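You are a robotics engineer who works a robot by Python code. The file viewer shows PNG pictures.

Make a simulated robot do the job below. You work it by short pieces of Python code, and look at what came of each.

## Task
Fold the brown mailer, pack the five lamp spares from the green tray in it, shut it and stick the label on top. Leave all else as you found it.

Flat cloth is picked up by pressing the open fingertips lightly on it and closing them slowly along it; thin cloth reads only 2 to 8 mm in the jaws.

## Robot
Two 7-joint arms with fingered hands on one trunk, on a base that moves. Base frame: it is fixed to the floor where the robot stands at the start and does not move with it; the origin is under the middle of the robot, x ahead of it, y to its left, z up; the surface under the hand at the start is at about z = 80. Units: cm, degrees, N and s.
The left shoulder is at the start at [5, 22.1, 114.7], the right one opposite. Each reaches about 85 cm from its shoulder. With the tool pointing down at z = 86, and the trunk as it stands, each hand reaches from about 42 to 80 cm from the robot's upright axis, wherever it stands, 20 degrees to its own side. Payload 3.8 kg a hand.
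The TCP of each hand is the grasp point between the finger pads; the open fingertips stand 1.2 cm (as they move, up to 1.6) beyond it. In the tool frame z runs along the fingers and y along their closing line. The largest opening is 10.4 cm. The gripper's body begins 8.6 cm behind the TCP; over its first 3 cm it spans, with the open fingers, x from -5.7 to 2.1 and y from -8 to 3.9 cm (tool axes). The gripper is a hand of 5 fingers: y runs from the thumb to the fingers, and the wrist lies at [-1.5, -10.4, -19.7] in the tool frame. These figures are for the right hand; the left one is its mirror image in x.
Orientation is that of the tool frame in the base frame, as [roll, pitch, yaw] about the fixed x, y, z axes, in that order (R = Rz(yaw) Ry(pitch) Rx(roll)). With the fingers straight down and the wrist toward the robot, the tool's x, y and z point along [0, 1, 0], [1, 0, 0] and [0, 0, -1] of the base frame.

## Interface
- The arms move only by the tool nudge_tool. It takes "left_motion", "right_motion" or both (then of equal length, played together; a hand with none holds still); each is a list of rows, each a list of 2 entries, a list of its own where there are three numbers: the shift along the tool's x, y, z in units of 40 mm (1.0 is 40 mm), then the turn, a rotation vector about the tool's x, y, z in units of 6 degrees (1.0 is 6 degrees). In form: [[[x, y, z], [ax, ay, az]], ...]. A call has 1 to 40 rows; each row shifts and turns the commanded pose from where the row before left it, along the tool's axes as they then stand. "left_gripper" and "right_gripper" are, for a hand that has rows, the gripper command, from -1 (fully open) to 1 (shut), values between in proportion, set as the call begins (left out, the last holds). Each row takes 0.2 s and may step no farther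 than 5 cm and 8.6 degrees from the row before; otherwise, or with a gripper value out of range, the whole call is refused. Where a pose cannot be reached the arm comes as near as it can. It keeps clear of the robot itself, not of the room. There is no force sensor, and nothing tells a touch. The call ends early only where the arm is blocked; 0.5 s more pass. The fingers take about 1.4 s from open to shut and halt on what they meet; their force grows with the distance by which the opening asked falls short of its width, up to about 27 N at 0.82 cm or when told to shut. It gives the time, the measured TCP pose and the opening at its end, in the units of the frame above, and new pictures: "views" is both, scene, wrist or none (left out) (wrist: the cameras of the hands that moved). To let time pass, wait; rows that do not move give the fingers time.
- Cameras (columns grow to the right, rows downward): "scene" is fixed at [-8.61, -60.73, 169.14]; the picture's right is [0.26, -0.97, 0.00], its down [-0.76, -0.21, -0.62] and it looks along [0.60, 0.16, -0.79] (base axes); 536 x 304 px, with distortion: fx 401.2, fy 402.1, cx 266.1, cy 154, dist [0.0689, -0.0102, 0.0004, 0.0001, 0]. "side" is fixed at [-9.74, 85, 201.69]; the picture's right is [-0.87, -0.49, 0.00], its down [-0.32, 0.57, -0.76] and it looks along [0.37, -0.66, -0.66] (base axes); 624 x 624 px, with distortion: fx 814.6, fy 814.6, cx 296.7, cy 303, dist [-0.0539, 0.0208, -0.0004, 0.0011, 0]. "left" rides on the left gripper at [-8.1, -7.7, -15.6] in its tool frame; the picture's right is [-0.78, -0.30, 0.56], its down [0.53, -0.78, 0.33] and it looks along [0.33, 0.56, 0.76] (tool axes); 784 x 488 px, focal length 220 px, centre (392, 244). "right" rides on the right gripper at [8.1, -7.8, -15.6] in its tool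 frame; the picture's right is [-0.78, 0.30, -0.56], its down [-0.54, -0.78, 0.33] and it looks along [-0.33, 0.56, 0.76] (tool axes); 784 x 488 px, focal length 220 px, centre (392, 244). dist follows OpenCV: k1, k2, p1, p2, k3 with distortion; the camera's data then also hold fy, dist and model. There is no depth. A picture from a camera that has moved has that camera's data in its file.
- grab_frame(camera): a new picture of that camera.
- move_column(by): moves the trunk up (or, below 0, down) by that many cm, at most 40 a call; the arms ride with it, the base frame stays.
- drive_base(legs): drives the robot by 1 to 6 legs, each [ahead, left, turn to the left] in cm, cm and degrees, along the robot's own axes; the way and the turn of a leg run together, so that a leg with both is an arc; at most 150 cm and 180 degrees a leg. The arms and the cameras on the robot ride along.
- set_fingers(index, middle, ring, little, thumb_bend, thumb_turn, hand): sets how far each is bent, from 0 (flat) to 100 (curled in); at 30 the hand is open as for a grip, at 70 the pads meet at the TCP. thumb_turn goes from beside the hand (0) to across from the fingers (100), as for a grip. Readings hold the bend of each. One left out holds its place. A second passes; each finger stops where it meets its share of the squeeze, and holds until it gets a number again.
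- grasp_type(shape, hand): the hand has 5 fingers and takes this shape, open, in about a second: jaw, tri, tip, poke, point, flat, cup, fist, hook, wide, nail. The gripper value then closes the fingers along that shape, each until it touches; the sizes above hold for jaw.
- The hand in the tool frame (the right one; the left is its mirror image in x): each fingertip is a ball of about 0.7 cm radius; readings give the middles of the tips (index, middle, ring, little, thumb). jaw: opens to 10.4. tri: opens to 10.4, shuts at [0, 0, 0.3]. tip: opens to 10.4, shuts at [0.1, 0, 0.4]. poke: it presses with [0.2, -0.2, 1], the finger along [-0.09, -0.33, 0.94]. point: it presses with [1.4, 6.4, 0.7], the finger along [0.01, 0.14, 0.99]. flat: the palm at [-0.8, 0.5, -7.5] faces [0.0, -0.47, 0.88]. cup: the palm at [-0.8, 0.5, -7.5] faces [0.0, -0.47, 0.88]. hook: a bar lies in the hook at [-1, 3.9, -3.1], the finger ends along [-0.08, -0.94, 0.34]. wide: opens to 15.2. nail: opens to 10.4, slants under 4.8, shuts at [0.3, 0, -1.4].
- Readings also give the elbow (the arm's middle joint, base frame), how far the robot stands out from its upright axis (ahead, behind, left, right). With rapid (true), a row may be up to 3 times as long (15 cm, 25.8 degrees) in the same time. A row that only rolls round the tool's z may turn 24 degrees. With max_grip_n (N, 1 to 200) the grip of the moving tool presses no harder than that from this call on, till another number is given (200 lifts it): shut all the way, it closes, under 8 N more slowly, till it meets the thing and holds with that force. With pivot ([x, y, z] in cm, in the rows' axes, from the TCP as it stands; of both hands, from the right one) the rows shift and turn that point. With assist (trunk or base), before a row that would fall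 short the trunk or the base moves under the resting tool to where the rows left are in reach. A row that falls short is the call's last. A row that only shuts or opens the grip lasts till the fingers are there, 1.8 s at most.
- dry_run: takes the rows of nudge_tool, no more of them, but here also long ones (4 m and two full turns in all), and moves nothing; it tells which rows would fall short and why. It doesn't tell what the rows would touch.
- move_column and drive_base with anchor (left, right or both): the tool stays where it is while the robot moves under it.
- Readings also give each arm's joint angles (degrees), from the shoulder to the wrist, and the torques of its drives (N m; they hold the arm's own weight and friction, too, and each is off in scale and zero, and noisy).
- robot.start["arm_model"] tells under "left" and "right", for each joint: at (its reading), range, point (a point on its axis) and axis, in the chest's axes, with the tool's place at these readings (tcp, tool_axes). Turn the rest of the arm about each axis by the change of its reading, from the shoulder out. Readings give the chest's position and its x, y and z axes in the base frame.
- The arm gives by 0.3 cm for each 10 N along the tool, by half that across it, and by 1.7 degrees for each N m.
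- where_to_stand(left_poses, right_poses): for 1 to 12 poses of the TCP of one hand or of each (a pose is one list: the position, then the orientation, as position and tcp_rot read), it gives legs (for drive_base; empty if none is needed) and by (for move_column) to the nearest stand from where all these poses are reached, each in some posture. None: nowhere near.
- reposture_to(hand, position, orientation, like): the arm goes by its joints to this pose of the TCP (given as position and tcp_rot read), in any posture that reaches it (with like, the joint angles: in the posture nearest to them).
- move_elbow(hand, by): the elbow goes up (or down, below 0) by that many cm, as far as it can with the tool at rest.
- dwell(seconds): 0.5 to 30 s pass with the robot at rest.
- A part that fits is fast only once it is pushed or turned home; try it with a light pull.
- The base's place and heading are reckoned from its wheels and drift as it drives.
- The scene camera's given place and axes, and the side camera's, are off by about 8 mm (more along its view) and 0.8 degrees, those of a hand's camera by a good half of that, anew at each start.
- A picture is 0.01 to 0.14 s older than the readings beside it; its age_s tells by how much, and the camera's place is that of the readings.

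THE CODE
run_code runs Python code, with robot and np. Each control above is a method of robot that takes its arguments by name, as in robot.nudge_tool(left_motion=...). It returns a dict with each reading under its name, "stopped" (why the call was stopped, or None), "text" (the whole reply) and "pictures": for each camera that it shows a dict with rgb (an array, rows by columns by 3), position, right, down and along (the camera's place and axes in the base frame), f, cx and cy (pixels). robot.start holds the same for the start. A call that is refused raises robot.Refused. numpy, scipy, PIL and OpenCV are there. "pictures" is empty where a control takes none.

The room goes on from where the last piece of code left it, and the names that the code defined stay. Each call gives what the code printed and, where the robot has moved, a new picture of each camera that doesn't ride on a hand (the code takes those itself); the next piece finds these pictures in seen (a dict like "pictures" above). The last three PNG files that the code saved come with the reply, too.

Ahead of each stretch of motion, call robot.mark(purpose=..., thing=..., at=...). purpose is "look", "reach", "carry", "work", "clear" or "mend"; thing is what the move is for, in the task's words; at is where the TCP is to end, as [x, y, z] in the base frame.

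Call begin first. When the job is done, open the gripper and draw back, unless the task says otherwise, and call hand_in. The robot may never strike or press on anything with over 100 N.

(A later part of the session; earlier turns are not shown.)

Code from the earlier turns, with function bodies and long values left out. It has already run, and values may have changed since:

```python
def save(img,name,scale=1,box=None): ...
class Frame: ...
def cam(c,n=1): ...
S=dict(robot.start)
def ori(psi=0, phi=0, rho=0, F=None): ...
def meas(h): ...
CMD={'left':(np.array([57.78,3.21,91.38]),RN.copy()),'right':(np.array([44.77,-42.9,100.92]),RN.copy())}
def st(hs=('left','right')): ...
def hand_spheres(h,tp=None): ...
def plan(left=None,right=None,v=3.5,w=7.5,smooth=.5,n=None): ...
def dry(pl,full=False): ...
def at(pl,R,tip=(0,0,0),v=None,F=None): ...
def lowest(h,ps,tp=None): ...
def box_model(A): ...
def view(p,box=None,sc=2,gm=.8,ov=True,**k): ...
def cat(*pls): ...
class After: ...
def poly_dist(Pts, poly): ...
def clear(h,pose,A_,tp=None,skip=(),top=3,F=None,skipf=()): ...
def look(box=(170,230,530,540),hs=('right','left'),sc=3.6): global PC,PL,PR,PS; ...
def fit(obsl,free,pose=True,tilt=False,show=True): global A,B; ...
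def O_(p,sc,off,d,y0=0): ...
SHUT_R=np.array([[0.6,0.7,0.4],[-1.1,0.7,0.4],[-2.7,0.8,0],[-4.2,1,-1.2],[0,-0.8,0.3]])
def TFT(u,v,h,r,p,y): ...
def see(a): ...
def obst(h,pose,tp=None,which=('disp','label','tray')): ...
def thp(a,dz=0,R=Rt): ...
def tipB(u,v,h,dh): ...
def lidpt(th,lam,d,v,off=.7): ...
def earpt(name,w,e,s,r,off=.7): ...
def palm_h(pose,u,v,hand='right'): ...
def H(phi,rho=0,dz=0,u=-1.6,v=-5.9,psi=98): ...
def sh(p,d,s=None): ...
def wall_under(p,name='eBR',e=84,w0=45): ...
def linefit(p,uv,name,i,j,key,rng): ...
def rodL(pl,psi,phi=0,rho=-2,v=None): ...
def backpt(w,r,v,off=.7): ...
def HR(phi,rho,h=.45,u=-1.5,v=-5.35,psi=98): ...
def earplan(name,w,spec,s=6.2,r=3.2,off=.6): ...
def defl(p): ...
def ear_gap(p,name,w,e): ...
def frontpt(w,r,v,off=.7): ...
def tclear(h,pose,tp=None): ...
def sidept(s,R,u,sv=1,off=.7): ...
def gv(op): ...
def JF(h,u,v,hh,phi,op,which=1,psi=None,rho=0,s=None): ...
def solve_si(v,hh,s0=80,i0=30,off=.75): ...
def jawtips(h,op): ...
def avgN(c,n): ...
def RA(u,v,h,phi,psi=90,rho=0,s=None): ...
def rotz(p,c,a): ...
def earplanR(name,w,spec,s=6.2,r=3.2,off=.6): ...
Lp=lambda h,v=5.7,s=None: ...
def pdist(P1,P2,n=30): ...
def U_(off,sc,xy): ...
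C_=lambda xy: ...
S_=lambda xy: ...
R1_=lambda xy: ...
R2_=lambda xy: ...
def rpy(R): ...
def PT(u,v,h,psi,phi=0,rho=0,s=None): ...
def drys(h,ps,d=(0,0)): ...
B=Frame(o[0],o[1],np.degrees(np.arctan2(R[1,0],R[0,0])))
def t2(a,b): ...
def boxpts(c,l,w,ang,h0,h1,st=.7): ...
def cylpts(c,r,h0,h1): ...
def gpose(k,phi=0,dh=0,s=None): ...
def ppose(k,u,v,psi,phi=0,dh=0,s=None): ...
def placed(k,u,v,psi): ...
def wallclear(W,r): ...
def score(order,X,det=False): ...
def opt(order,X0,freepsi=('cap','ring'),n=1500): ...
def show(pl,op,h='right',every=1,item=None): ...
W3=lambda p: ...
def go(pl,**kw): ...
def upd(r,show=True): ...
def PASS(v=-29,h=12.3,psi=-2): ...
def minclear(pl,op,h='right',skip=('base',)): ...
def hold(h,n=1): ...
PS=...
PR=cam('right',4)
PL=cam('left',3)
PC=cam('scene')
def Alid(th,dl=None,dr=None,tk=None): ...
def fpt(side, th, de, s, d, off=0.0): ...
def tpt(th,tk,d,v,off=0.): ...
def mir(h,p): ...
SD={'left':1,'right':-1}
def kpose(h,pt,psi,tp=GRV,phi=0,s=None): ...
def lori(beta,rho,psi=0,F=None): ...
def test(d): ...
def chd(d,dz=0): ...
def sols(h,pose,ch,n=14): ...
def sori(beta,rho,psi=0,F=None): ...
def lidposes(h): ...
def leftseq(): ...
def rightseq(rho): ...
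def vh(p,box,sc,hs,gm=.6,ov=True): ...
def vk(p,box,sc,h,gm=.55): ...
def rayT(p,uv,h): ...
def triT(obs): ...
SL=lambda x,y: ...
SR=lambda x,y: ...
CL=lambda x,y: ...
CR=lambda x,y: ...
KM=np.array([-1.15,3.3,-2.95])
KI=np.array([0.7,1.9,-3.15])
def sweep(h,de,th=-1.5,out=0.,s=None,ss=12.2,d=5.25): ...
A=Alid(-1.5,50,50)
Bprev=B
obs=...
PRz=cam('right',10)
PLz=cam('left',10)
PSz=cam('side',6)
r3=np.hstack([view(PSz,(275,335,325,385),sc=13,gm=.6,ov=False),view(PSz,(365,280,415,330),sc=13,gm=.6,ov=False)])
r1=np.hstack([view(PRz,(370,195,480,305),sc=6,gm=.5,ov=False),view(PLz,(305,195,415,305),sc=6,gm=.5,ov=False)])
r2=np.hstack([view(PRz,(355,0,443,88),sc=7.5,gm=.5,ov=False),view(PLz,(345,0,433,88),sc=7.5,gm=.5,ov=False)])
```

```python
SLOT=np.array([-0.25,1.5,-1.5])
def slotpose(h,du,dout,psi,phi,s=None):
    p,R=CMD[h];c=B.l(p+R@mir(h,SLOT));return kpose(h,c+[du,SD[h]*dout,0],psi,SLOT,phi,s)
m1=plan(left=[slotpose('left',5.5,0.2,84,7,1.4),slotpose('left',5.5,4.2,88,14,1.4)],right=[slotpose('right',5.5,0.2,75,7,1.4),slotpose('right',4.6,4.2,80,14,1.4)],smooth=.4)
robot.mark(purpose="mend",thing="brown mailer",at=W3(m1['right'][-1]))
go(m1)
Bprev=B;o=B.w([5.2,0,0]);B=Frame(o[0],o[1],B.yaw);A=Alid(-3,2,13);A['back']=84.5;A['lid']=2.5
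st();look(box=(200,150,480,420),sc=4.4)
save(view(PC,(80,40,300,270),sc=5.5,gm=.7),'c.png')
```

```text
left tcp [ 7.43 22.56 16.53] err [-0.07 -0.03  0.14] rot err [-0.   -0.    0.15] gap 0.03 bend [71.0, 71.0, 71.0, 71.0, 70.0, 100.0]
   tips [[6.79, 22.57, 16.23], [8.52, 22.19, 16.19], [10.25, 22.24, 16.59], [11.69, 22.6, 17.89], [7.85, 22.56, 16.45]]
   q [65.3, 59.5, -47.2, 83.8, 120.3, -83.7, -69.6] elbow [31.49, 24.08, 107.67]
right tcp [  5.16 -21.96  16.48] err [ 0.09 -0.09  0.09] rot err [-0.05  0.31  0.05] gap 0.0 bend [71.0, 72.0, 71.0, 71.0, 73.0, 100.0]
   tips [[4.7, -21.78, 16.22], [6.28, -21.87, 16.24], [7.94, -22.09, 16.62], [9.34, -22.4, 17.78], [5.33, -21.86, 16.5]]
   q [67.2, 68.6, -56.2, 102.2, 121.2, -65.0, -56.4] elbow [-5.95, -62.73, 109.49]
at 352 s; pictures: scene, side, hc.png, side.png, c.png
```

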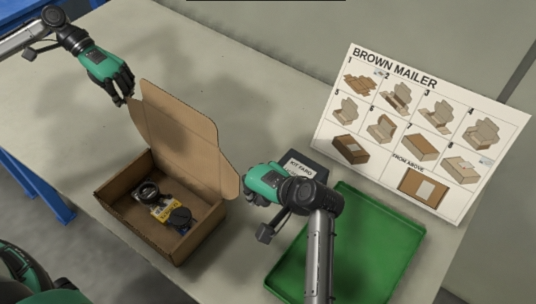

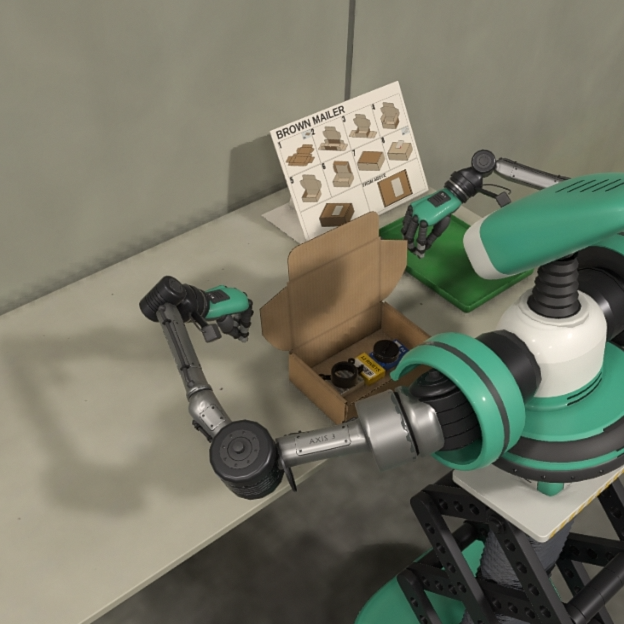

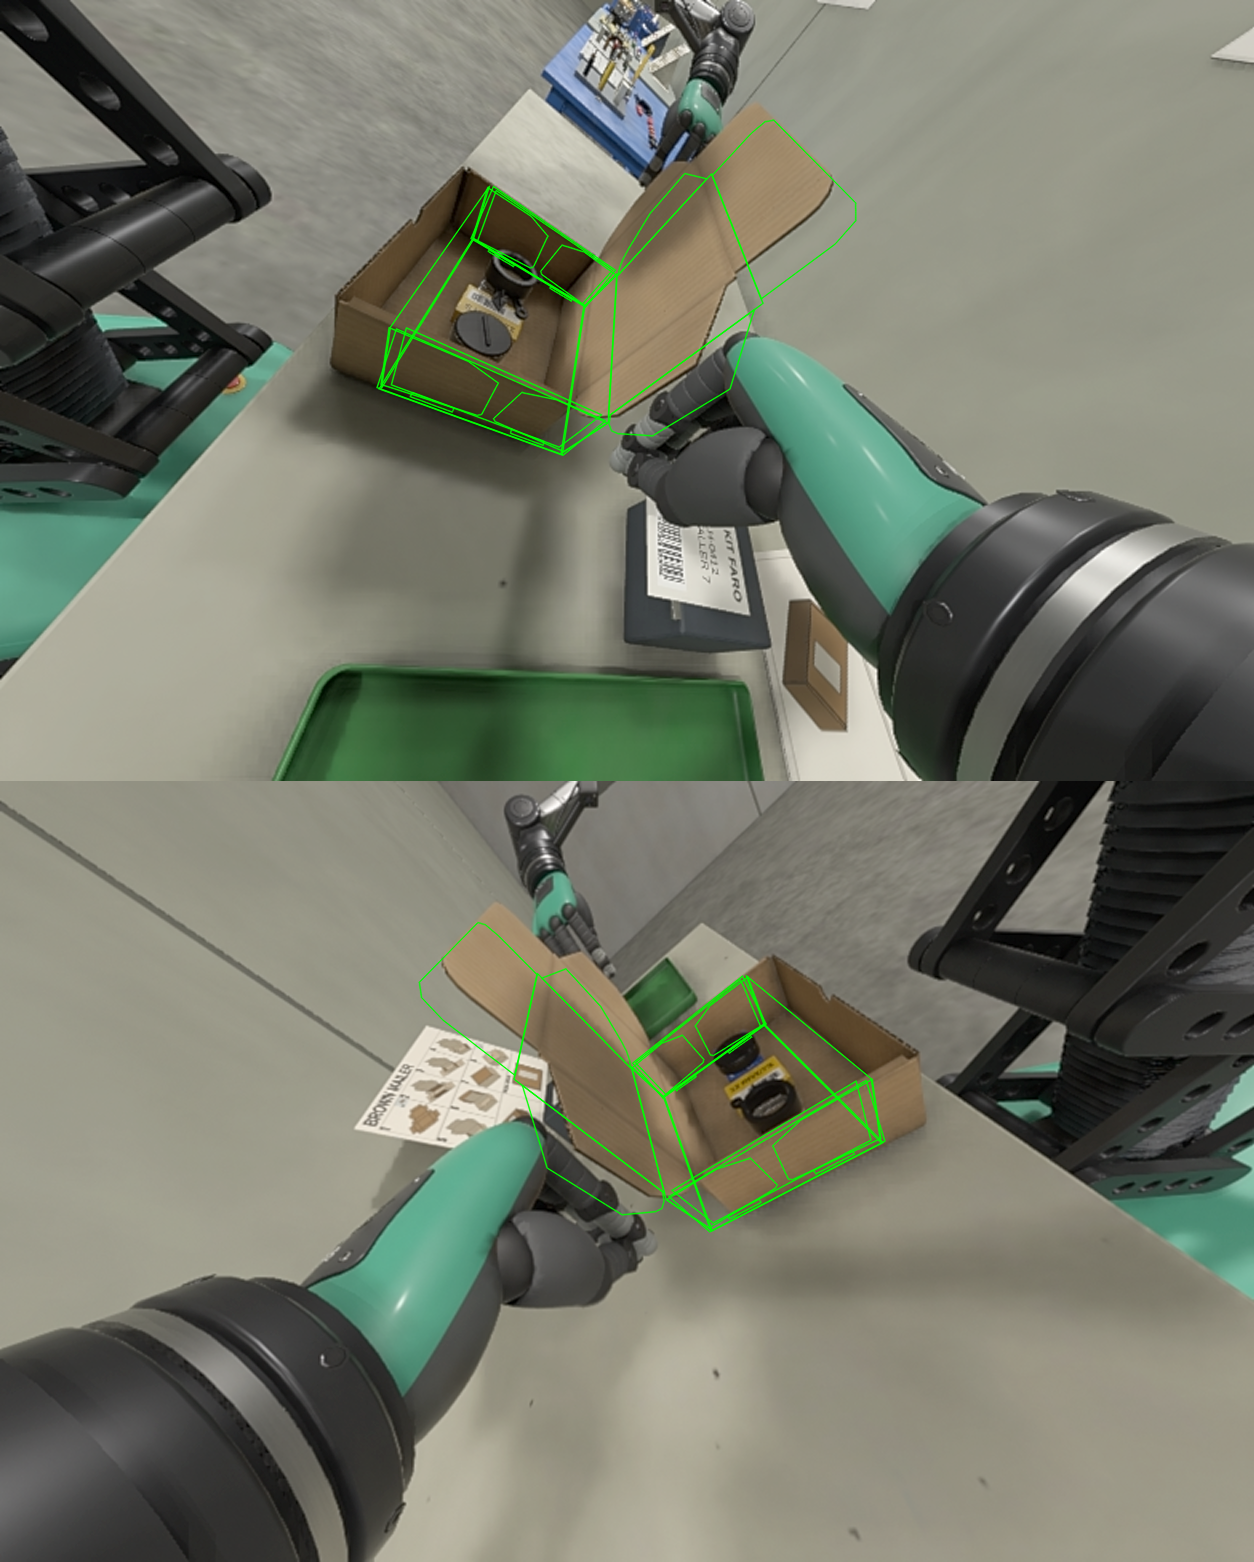

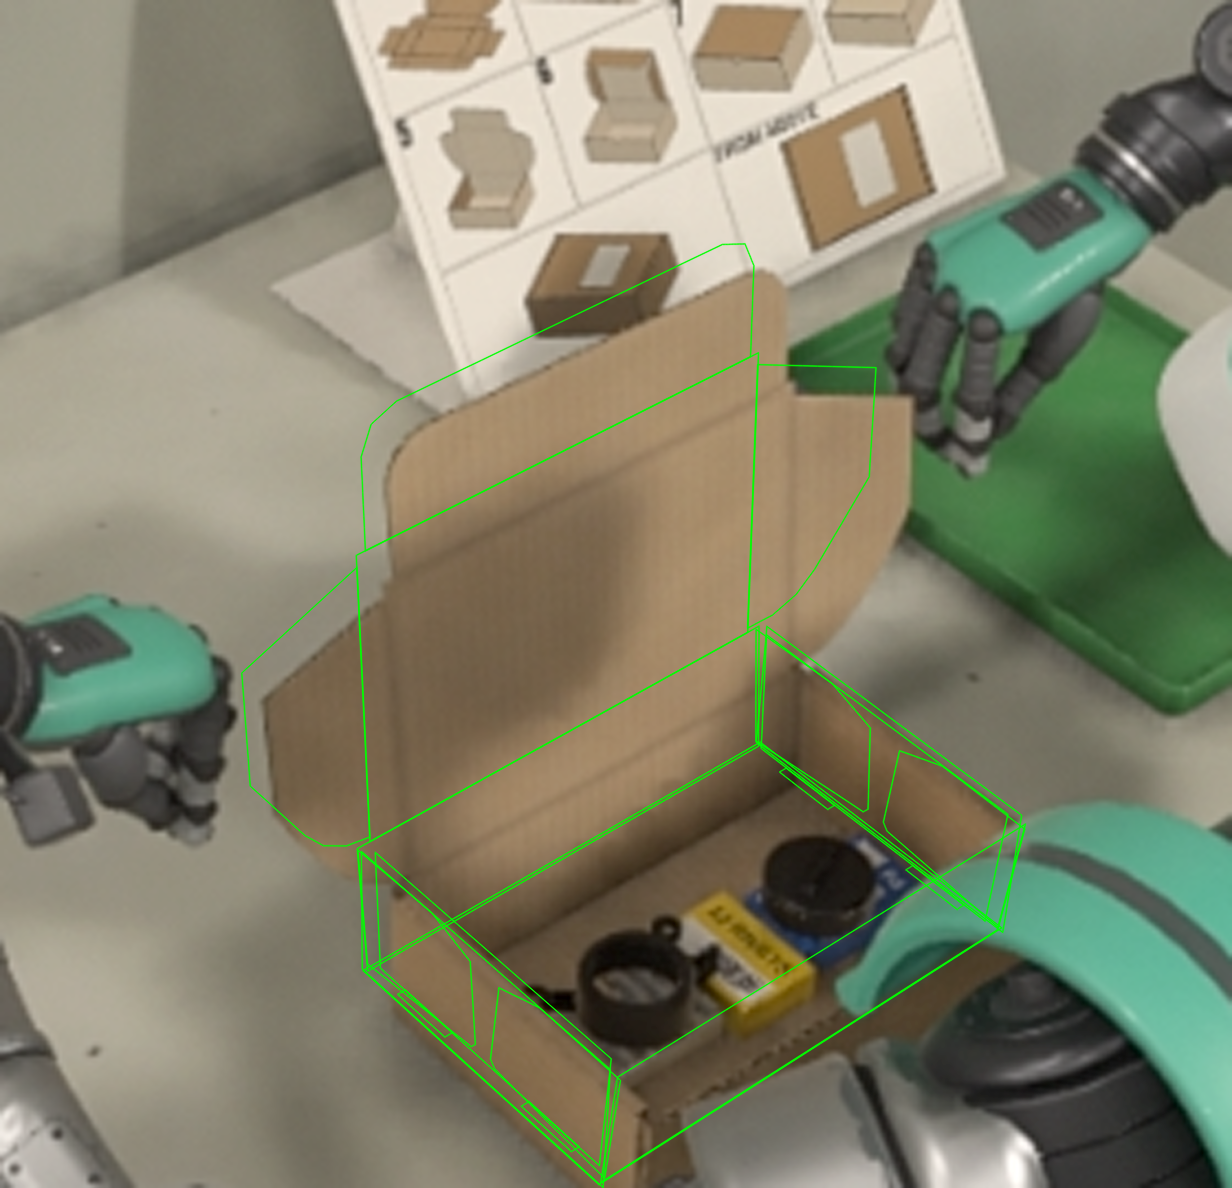

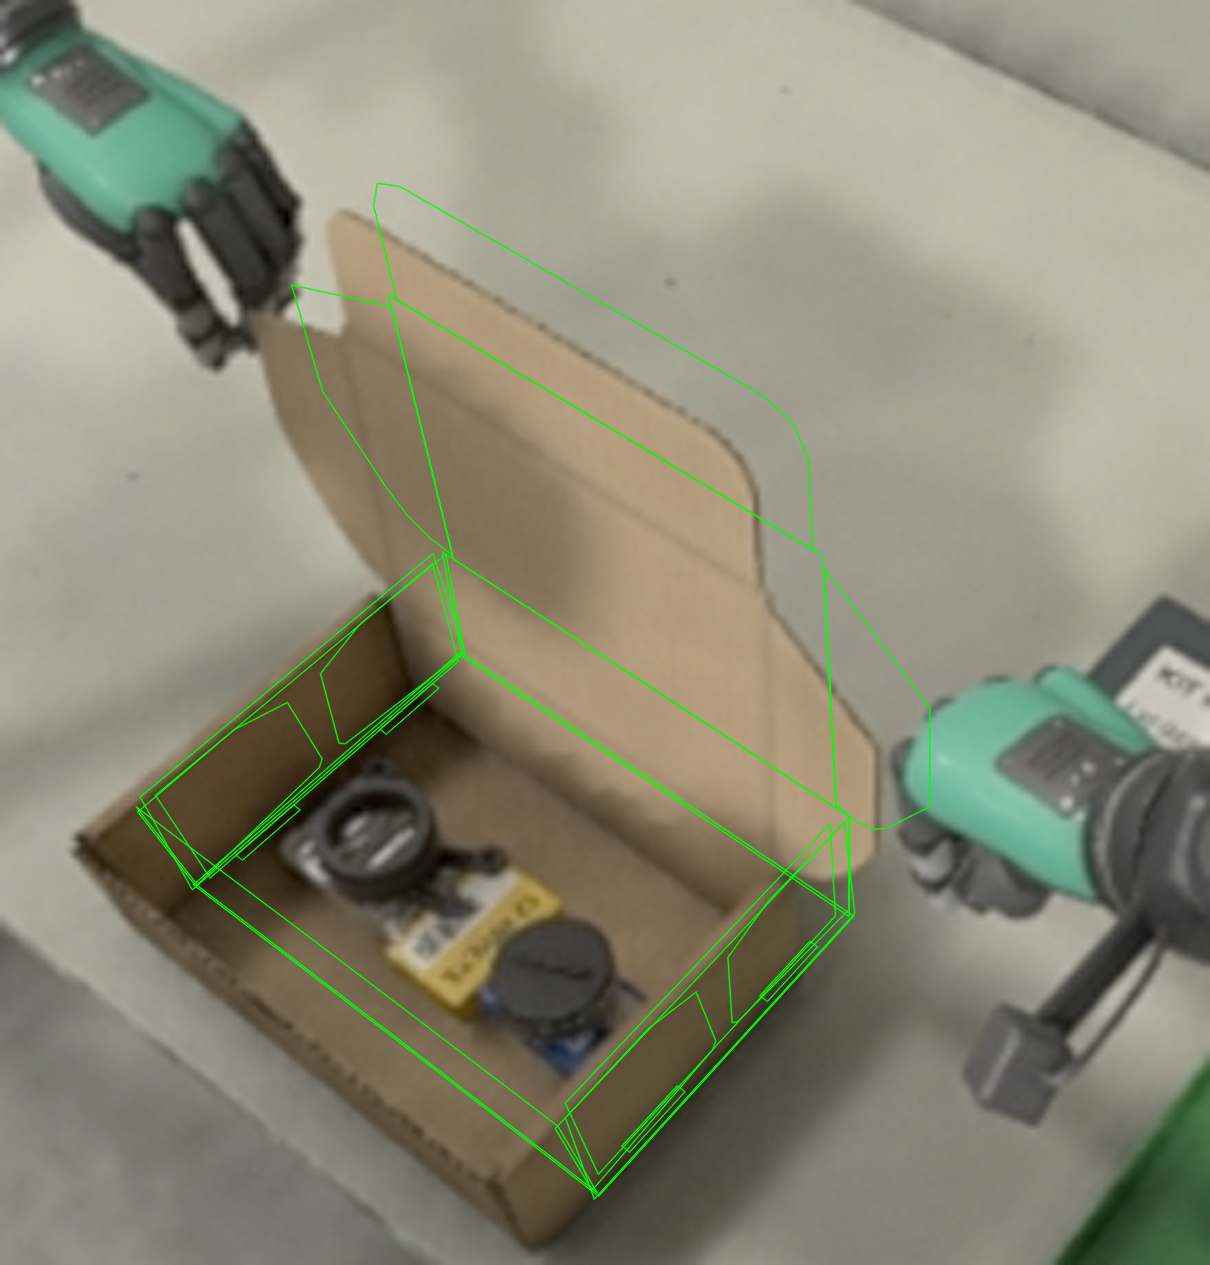

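```python
obs=O_(PR,1.6,(0,0),[(('front',2),(465,168)),(('front',3),(335,297)),(('sR',0),(331,366)),(('dR',5),(696,363)),(('dL',5),(672,162)),(('lid',3),(735,277))])+O_(PL,1.6,(0,0),[(('front',3),(772,956)),(('front',2),(919,1052)),(('sL',0),(926,1125)),(('sL',1),(735,1218)),(('dL',5),(573,1147)),(('dR',5),(581,953))],y0=781)+O_(PC,5.5,(80,40),[(('front',2),(72,848)),(('sR',0),(535,1250)),(('sL',2),(372,592)),(('dL',5),(248,310)),(('dR',5),(878,748)),(('dR',4),(877,847)),(('lid',3),(766,592))])+O_(PS,4.4,(200,150),[(('sL',1),(392,1017)),(('sL',3),(637,1113)),(('dR',5),(913,398)),(('dL',5),(263,703)),(('lid',2),(384,585)),(('lid',3),(795,383))])
fit(obs,['front','back','lid','dR','dL'])
print('theta',A['back']+A['lid']-90)
save(np.vstack([view(PR,(180,40,580,320),sc=3.2,gm=.7),view(PL,(240,50,640,330),sc=3.2,gm=.7)]),'r.png')
st()
```

```text
box in T [ -7.87 -10.36   0.  ] yaw -1.21 {'front': 84.6, 'back': 84.8, 'lid': 0.1, 'dR': 11.8, 'dL': -1.0, 'eFL': 90.0, 'eFR': 90.0, 'eBR': 90.0, 'eBL': 90.0, 'sL': 90.0, 'iL': 180.0, 'sR': 90.0, 'iR': 180.0} resid [1.3 1.2 1.2 1.1 0.5 1.2 0.5 2.3 0.1 1.5 2.9 0.1 0.2 1.  1.9 0.5 0.7 1.2 1.4 2.6 2.3 0.5 0.8 0.5 0.2]
theta -5.1000000000000085
left tcp [10.25 22.31 16.53] err [-0.07 -0.03  0.14] rot err [-0.   -0.    0.15] gap 0.03 bend [71.0, 71.0, 71.0, 71.0, 70.0, 100.0]
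   tips [[9.61, 22.32, 16.23], [11.34, 21.95, 16.19], [13.07, 22.02, 16.59], [14.5, 22.41, 17.89], [10.67, 22.31, 16.45]]
   q [65.3, 59.5, -47.2, 83.8, 120.3, -83.7, -69.6] elbow [31.49, 24.08, 107.67]
right tcp [  8.52 -22.23  16.48] err [ 0.09 -0.09  0.09] rot err [-0.05  0.31  0.05] gap 0.0 bend [71.0, 72.0, 71.0, 71.0, 73.0, 100.0]
   tips [[8.06, -22.06, 16.22], [9.64, -22.13, 16.24], [11.3, -22.33, 16.62], [12.71, -22.62, 17.78], [8.69, -22.13, 16.5]]
   q [67.2, 68.6, -56.2, 102.2, 121.2, -65.0, -56.4] elbow [-5.95, -62.73, 109.49]
at 352 s; pictures: r.png
```

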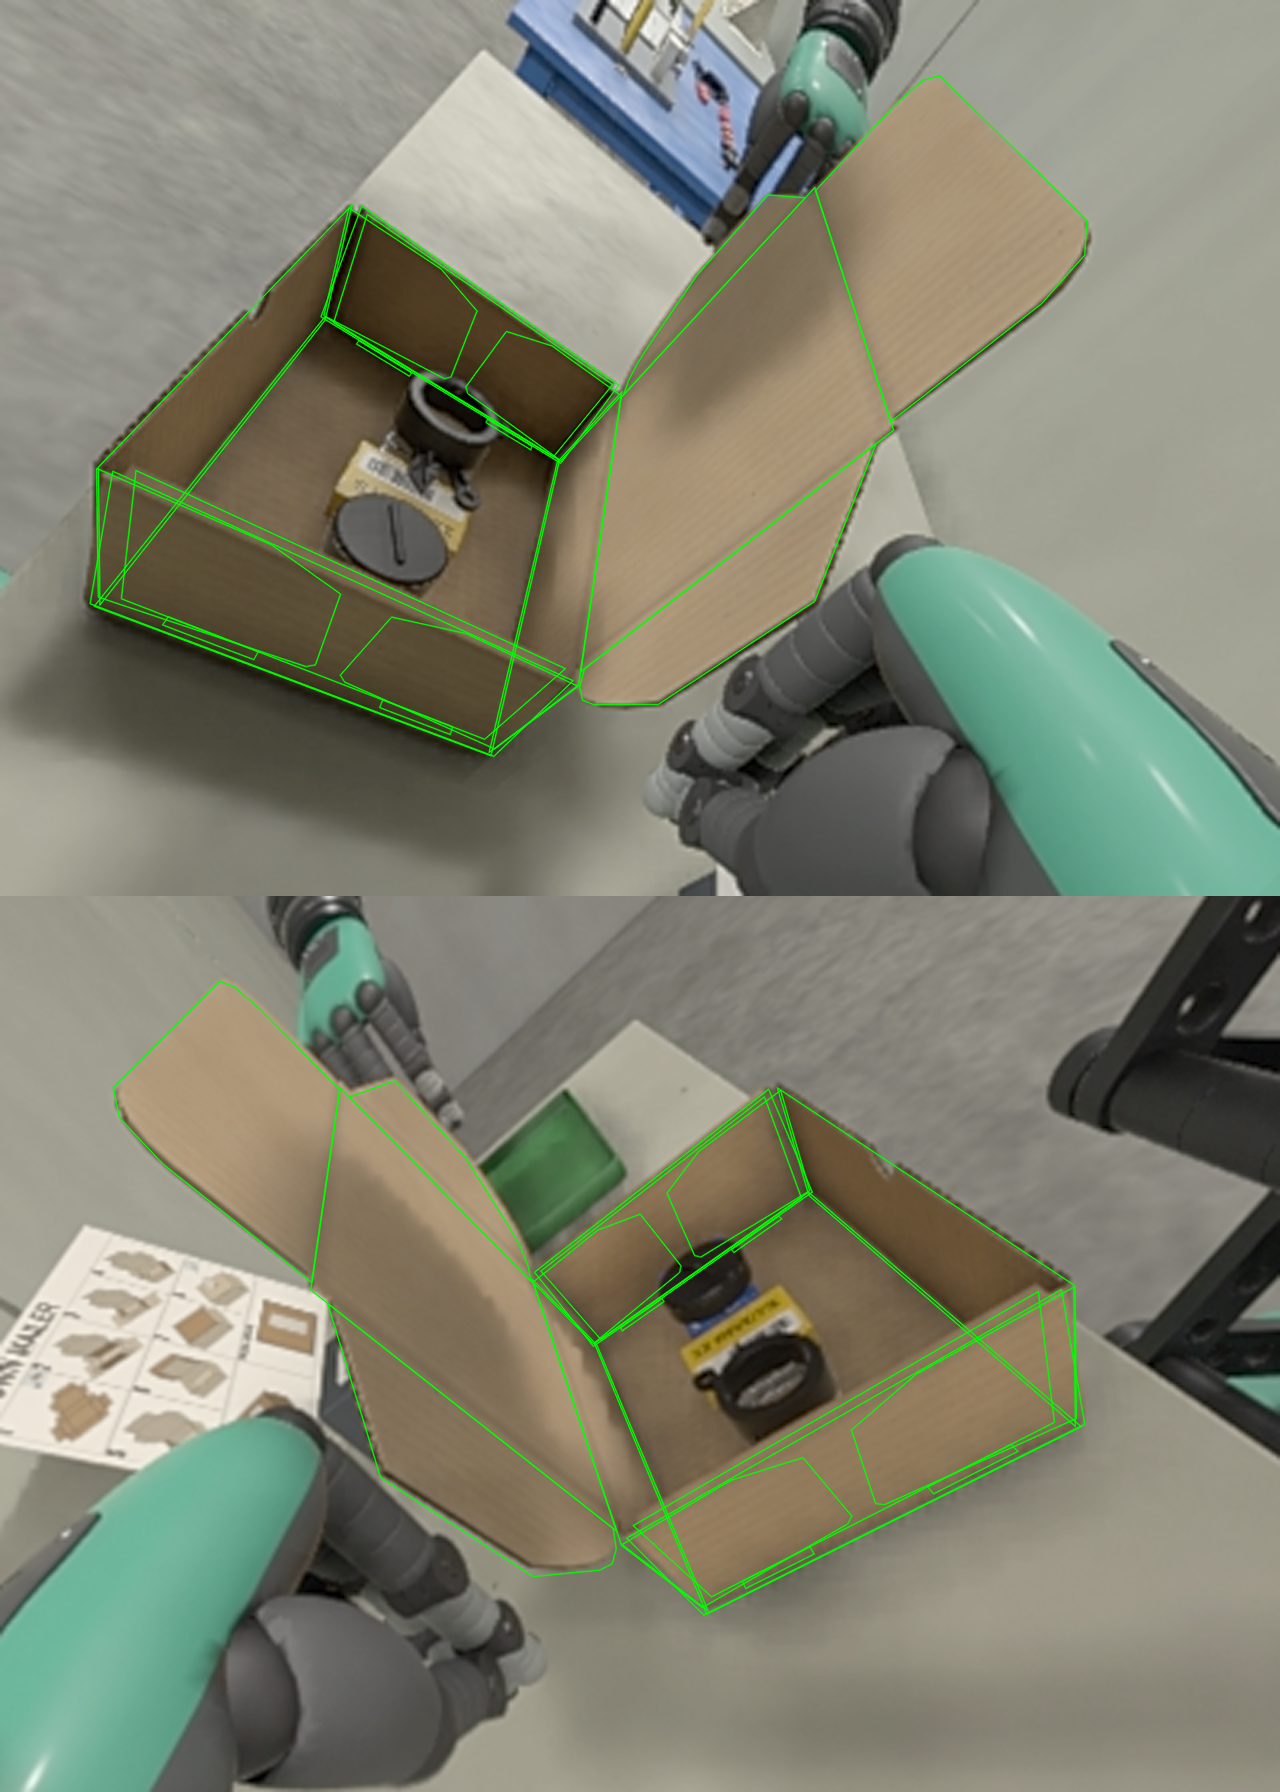

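```python
CH={'index':[((1.0,2.6,-7.6),.9),((.7,1.95,-3.15),.8),((.62,1.15,-1.0),.75),((.6,.45,.4),.7)],
    'middle':[((-1.1,3.3,-7.8),.9),((-1.15,3.3,-2.95),.8),((-1.1,1.6,-.7),.75),((-1.1,.45,.4),.7)],
    'ring':[((-2.9,2.9,-7.9),.85),((-2.85,2.95,-3.3),.78),((-2.75,1.5,-1.05),.72),((-2.7,.6,0),.7)],
    'little':[((-4.7,2.1,-8.2),.85),((-4.7,2.35,-4.6),.75),((-4.4,1.4,-2.5),.7),((-4.2,.8,-1.2),.68)],
    'thumb':[((.5,-2.9,-8.5),1.5),((.4,-3.1,-6),1.4),((.2,-3,-3.2),1.0),((0,-1.55,-.8),.78),((0,-.4,.3),.7)]}
_hs_old=hand_spheres
def hand_spheres(h,tp=None):
    if not(isinstance(tp,str) and tp=='shut'): return _hs_old(h,tp)
    C,r,nm=_hs_old('right',SHUT_R);k=[i for i,n in enumerate(nm) if n not in CH];sp=[(C[i],r[i],nm[i]) for i in k]
    for n,ch in CH.items():
        for (a,ra),(b,rb) in zip(ch,ch[1:]):
            for t in np.linspace(0,1,7): sp.append((np.array(a)*(1-t)+np.array(b)*t,ra*(1-t)+rb*t,n))
    C=np.array([s[0] for s in sp]);r=np.array([s[1] for s in sp]);nm=[s[2] for s in sp]
    if h=='left': C[:,0]*=-1
    return C,r,nm
HSS={h:hand_spheres(h,'shut') for h in SD};REF=np.array([-0.25,0.45,0.4])
def flap_touch(h,th,de,ss,d,psi,phi,gap=0.,s=None,info=False):
    sd=SD[h];k='dL' if sd>0 else 'dR';A2=Alid(th,de,de);Rm,tm=box_model(A2)['_'+k];poly=box_model(A2)[k];C,r,nm=HSS[h]
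    def dist(o):
        p,R=kpose(h,fpt(sd,th,de,ss,d,o),psi,REF,phi);W=B.l(C@R.T+p);return poly_dist(W,poly)-r-.1,W
    o=4.
    for _ in range(25): o-=dist(o)[0].min()-gap;o=max(o,.05)
    P=kpose(h,fpt(sd,th,de,ss,d,o),psi,REF,phi,s)
    if info:
        dd,W=dist(o);i=dd.argmin();l=(W[i]-tm)@Rm;return P,(nm[i],'s',round(l[0]-15.92,1),'d',round(abs(l[1])-11.8,1),'off',round(o,2))
    return P
def HOLD(h,u,up=0.,s=None,psi=85,w=0.): return kpose(h,(u,SD[h]*(10.85+w),9.35+up),psi,(0,0,0),50,s)
SW=[(0,-5,7.0,4.9,100),(15,-2,7.0,4.9,100),(30,-1,7.2,4.9,98),(45,-1,7.8,4.9,95),(60,-1,8.8,4.8,92),(75,-1,9.8,4.7,88),(90,-1,10.6,4.7,86)]
for de,th,ss,d,psi in SW:
    P,i=flap_touch('left',th,de,ss,d,psi,50,info=True);print(de,B.l(P[0]).round(1),i,clear('left',P,Alid(th,de),'shut',top=2,skip=('dL',)))
print(clear('right',HOLD('right',-3),A,'shut',top=4),lowest('right',[HOLD('right',-3)],'shut'))
```

```text
0 [11.3 17.3 14.3] ('index', 's', np.float64(10.0), 'd', np.float64(6.6), 'off', np.float64(1.61)) [(4.4, 'lid', 'index'), (4.7, 'lid', 'middle')]
15 [ 9.4 17.5 14.5] ('index', 's', np.float64(7.0), 'd', np.float64(5.3), 'off', np.float64(1.37)) [(4.4, 'lid', 'middle'), (4.6, 'lid', 'index')]
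30 [ 7.8 17.4 14.7] ('index', 's', np.float64(7.2), 'd', np.float64(5.4), 'off', np.float64(1.27)) [(4.1, 'lid', 'middle'), (4.3, 'lid', 'ring')]
45 [ 6.5 16.8 15.3] ('index', 's', np.float64(7.8), 'd', np.float64(5.6), 'off', np.float64(1.15)) [(3.6, 'lid', 'ring'), (3.9, 'lid', 'middle')]
60 [ 5.4 15.8 16.3] ('index', 's', np.float64(8.8), 'd', np.float64(5.6), 'off', np.float64(1.0)) [(2.9, 'lid', 'ring'), (3.6, 'lid', 'middle')]
75 [ 4.7 14.5 17.4] ('index', 's', np.float64(9.8), 'd', np.float64(5.5), 'off', np.float64(0.85)) [(2.3, 'lid', 'ring'), (2.6, 'lid', 'little')]
90 [ 4.3 13.1 18.2] ('index', 's', np.float64(10.6), 'd', np.float64(5.5), 'off', np.float64(0.66)) [(1.5, 'lid', 'little'), (1.8, 'lid', 'ring')]
[(0.1, 'sR', 'thumb'), (0.1, 'iR', 'thumb'), (0.5, 'eFR', 'thumb'), (1.8, 'iR', 'middle')] [(7.9, 'thumb')]
at 352 s; pictures: none, as the robot has not moved
```

```python
SW=[(0,-5,7.0,4.7,106),(15,-2,7.0,4.7,104),(30,-1,7.2,4.6,100),(45,-1,7.8,4.6,96),(60,-1.5,8.8,4.5,92),(75,-2,9.8,4.4,88),(88,-2,10.6,4.4,86)]
for de,th,ss,d,psi in SW[:2]: print(flap_touch('left',th,de,ss,d,psi,50,info=True)[1])
L0=flap_touch('left',-5,-1,7.0,4.7,106,50,gap=.9)
h1=plan(left=[at((12.4,21.3,15.2),ori(-98,34)),L0],right=[at((2.5,-21,14.5),ori(82,28)),HOLD('right',-3,2.2,w=1.5),HOLD('right',-3,.5,s=1.2),HOLD('right',-3,-.6,s=.6)],v=3.2,smooth=.45)
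for h in SD: print(h,[clear(h,b,A,'shut',top=1)[0] for b in h1[h]])
with After(h1):
    h2=plan(left=[flap_touch('left',th,de,ss,d,psi,50,s=1.1) for de,th,ss,d,psi in SW],smooth=.4)
print(dry(cat(h1,h2)))
```

```text
('index', 's', np.float64(8.4), 'd', np.float64(5.5), 'off', np.float64(1.44))
('index', 's', np.float64(7.0), 'd', np.float64(5.1), 'off', np.float64(1.34))
left [(1.3, 'dL', 'middle'), (1.5, 'dL', 'middle'), (1.7, 'dL', 'middle'), (2.1, 'dL', 'middle'), (2.3, 'dL', 'index'), (2.1, 'dL', 'index'), (1.5, 'dL', 'index'), (1.1, 'dL', 'index'), (1.0, 'dL', 'index'), (1.0, 'dL', 'index'), (1.0, 'dL', 'index')]
right [(1.0, 'dR', 'middle'), (1.5, 'dR', 'ring'), (2.6, 'dR', 'little'), (2.8, 'dR', 'little'), (4.2, 'dR', 'little'), (2.9, 'sR', 'thumb'), (1.8, 'sR', 'thumb'), (0.8, 'sR', 'thumb'), (0.2, 'sR', 'thumb'), (-0.3, 'iR', 'thumb'), (-0.5, 'iR', 'thumb')]
23 rows: every row is in reach
True
at 354 s; pictures: scene, side
```

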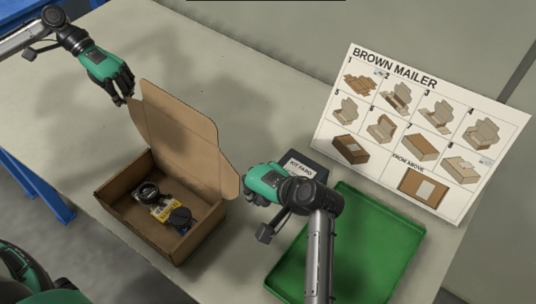

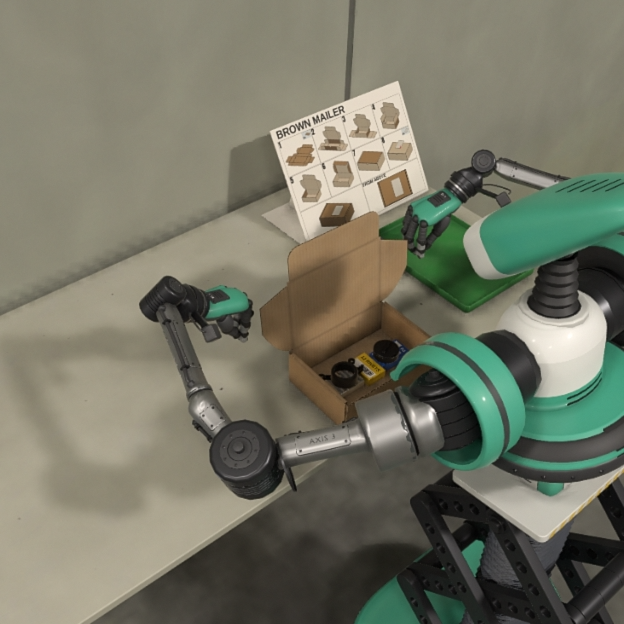

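```python
robot.mark(purpose="reach",thing="mailer's left dust flap (right hand holds the mailer)",at=W3(L0))
go(h1);st();look(box=(200,150,480,420),sc=4.4)
```

```text
left tcp [12.28 17.16 14.29] err [0.12 0.06 0.06] rot err [0.15 0.17 0.25] gap 0.03 bend [72.0, 70.0, 71.0, 71.0, 70.0, 100.0]
   tips [[11.63, 17.19, 14.03], [13.18, 16.26, 14.35], [14.89, 16.09, 14.58], [16.57, 16.68, 15.44], [12.65, 16.92, 14.26]]
   q [66.5, 32.6, -43.6, 39.8, 138.0, -109.2, -95.0] elbow [35.03, 11.82, 103.07]
right tcp [ -2.91 -10.89   8.69] err [ 0.09 -0.04 -0.06] rot err [ 0.22  0.18 -0.05] gap 0.0 bend [71.0, 72.0, 71.0, 71.0, 73.0, 100.0]
   tips [[-3.37, -10.61, 8.54], [-1.8, -10.61, 8.66], [-0.15, -10.94, 9.02], [1.22, -11.8, 9.91], [-2.76, -10.81, 8.78]]
   q [18.1, 66.2, -38.1, 115.2, 154.6, -45.2, -104.0] elbow [-12.3, -59.75, 102.02]
at 358 s; pictures: scene, side, hc.png, side.png
```

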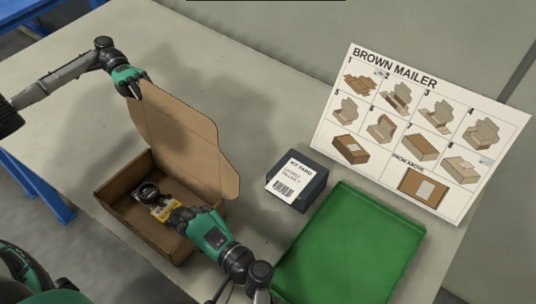

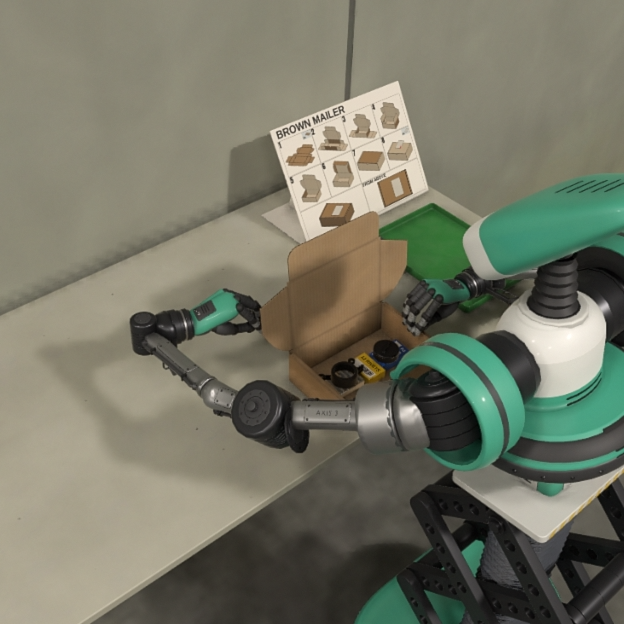

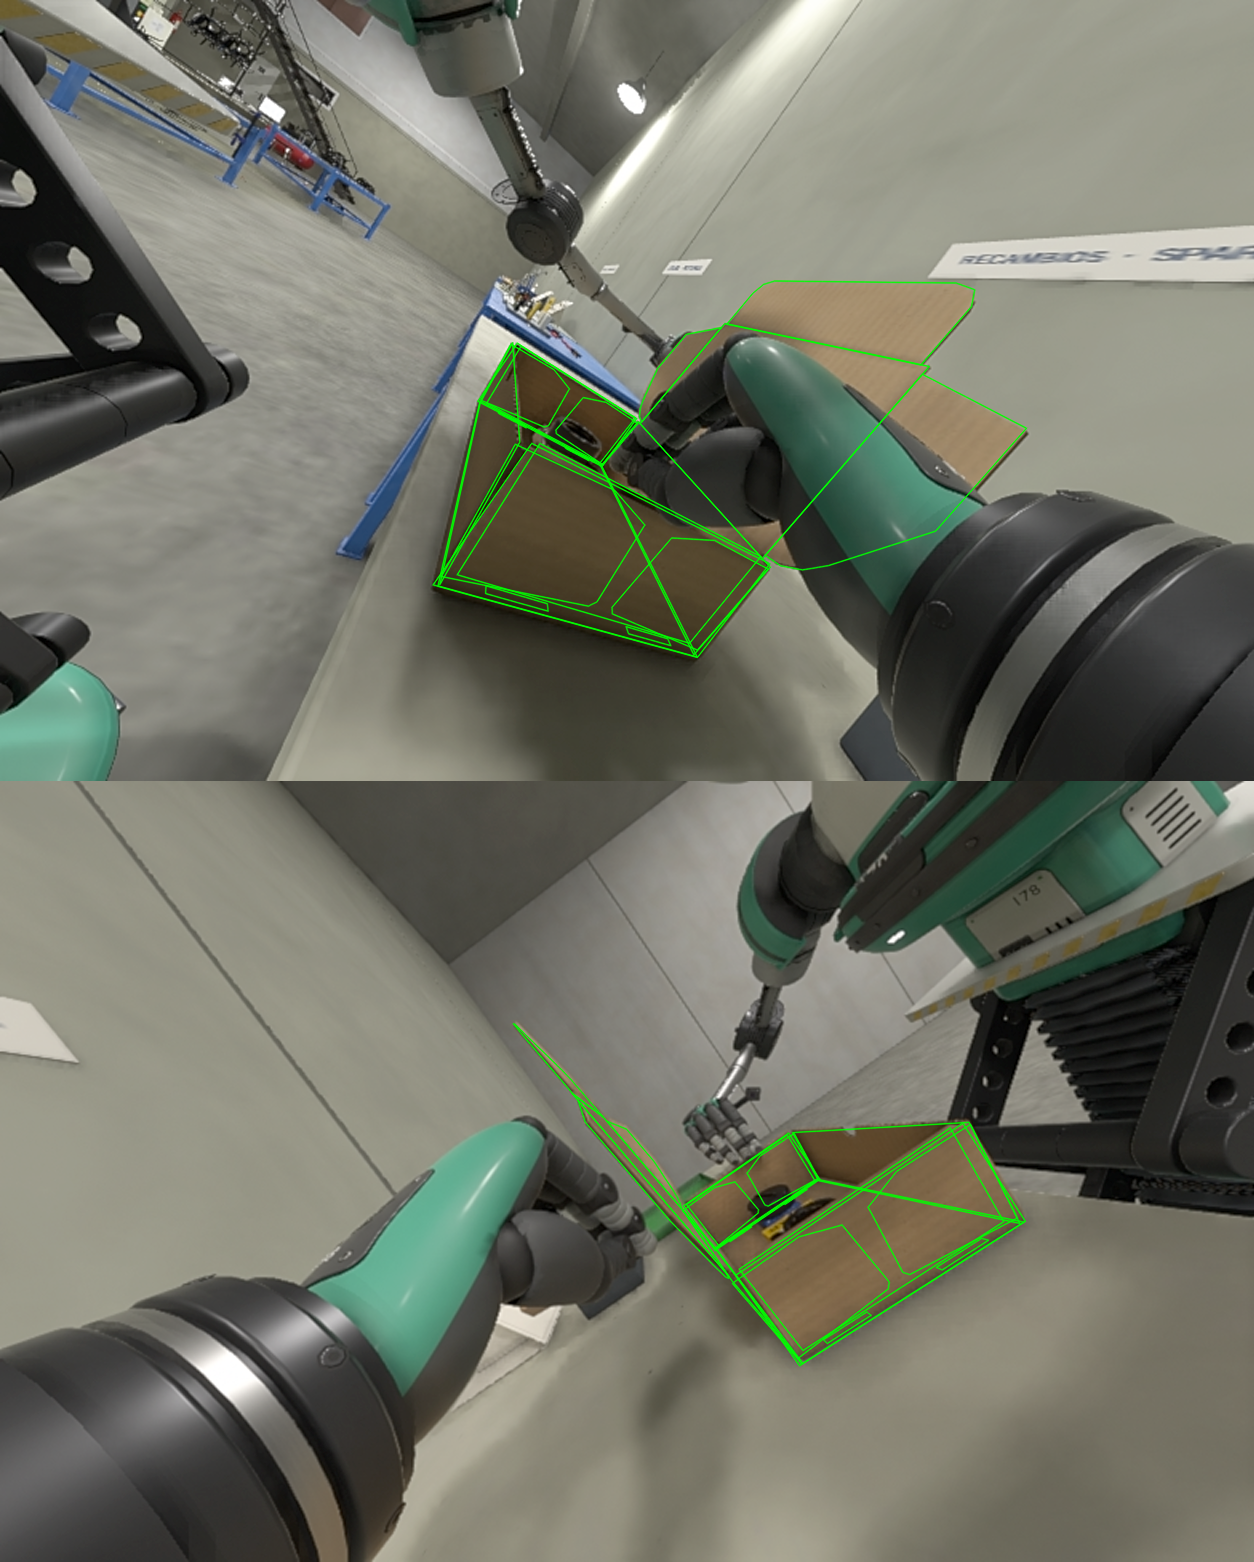

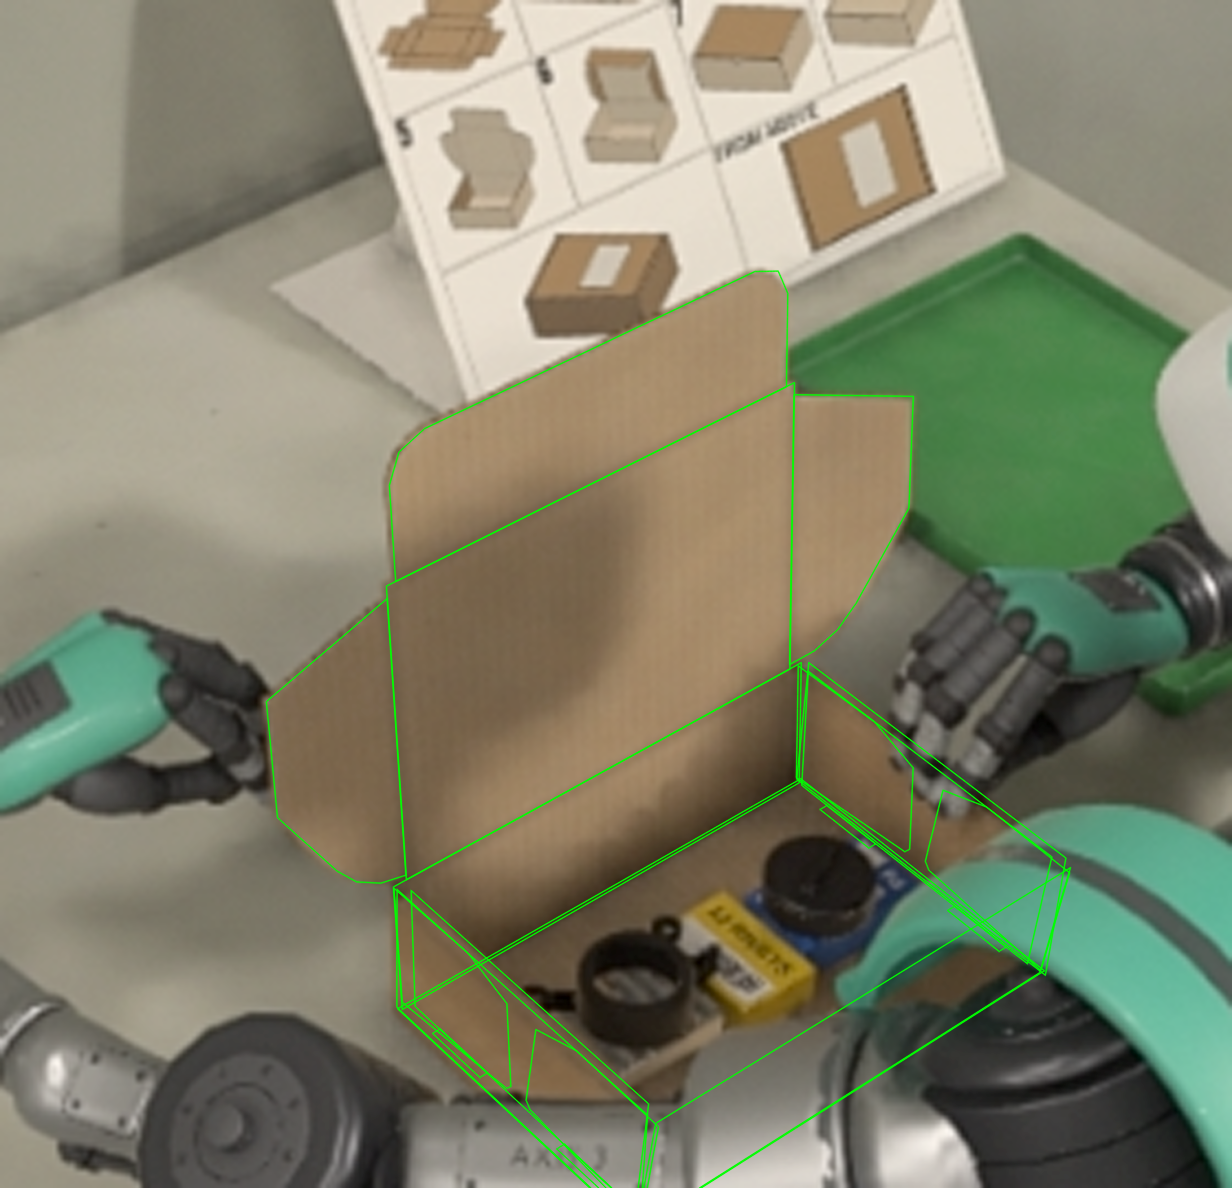

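```python
robot.mark(purpose="work",thing="brown mailer (hold it down)",at=W3(HOLD('right',-3,-1.2)))
go(plan(right=[HOLD('right',-3,-1.2,s=.4)],smooth=.1));st(('right',));print(S['right_joint torques'])
PR=cam('right',4);save(view(PR,(330,230,490,370),sc=7,gm=.5,ov=False),'r.png')
```

```text
right tcp [ -3.08 -10.99   8.37] err [-0.08 -0.14  0.22] rot err [ 0.12  0.19 -0.15] gap 0.0 bend [71.0, 71.0, 71.0, 71.0, 73.0, 100.0]
   tips [[-3.54, -10.71, 8.22], [-1.96, -10.72, 8.34], [-0.31, -11.05, 8.7], [1.05, -11.91, 9.59], [-2.95, -10.82, 8.49]]
   q [15.0, 64.2, -34.6, 114.6, 151.7, -46.3, -102.5] elbow [-12.39, -59.62, 100.8]
[7.21, 8.3, 5.05, 3.41, 0.44, -0.12, 0.0]
at 360 s; pictures: scene, side, r.png
```

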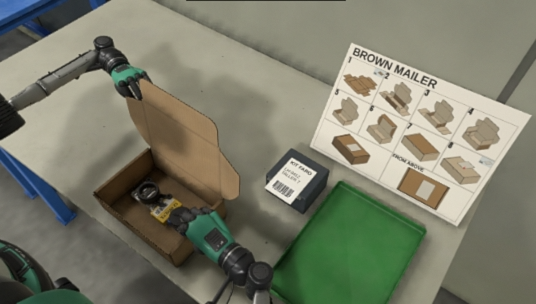

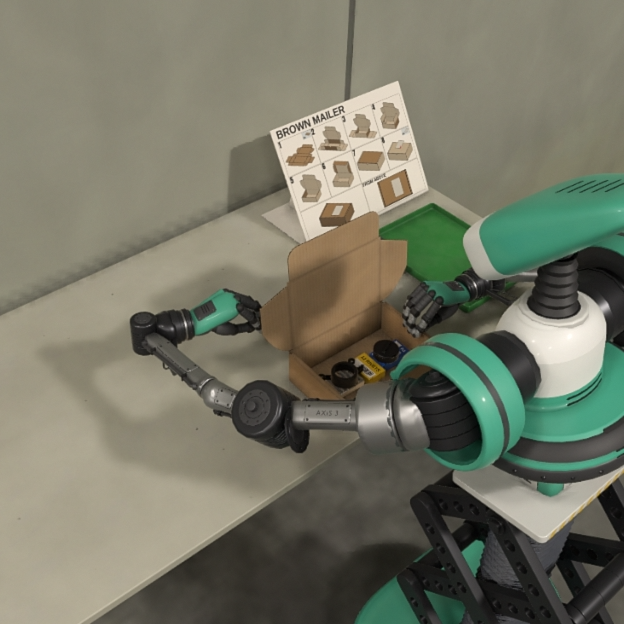

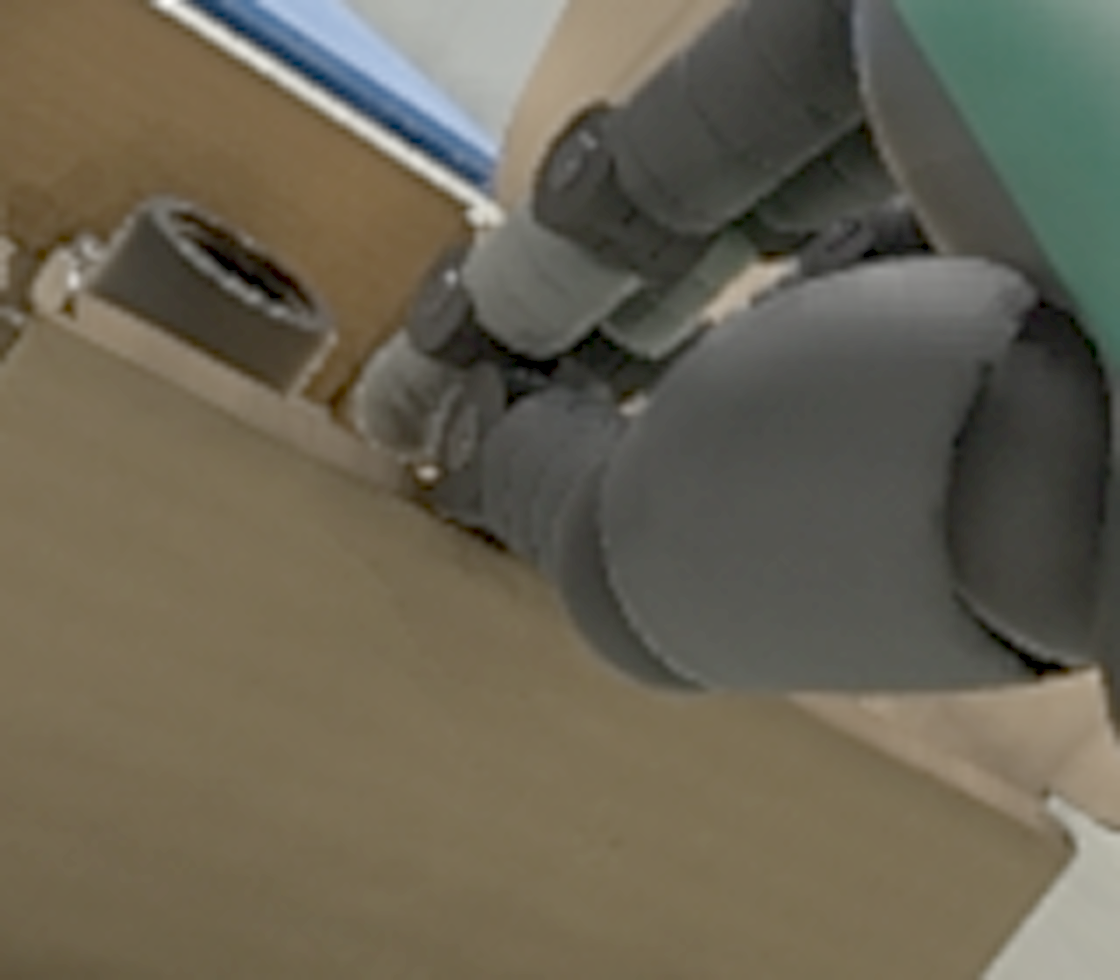

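```python
HP=-1.4
h2=plan(left=[flap_touch('left',th,de,ss,d,psi,50,s=1.0) for de,th,ss,d,psi in SW[:4]],smooth=.35)
n=len(h2['left']);h2['right']=[HOLD('right',-3,HP)]*n
robot.mark(purpose="work",thing="mailer's left dust flap",at=W3(flap_touch('left',*[SW[-1][i] for i in(1,0,2,3,4)],50)))
go(h2);st();A=Alid(-1,45);look(box=(200,150,480,420),sc=4.4)
```

```text
left tcp [ 6.73 16.54 15.28] err [ 0.06 -0.01 -0.04] rot err [ 0.09 -0.11 -0.05] gap 0.03 bend [72.0, 70.0, 71.0, 71.0, 70.0, 100.0]
   tips [[6.26, 16.57, 14.93], [7.9, 15.82, 15.4], [9.48, 15.93, 15.58], [11.03, 16.79, 16.45], [7.17, 16.4, 15.35]]
   q [44.6, 51.3, -33.8, 78.2, 145.2, -87.1, -87.7] elbow [29.0, 22.42, 100.55]
right tcp [ -3.02 -10.89   8.23] err [-0.02 -0.04  0.28] rot err [ 0.11  0.09 -0.15] gap 0.0 bend [71.0, 71.0, 71.0, 71.0, 73.0, 100.0]
   tips [[-3.48, -10.61, 8.07], [-1.9, -10.62, 8.2], [-0.25, -10.95, 8.56], [1.1, -11.81, 9.46], [-2.9, -10.72, 8.35]]
   q [13.9, 63.5, -33.2, 114.7, 150.4, -46.7, -101.5] elbow [-12.4, -59.43, 100.64]
at 364 s; pictures: scene, side, hc.png, side.png
```

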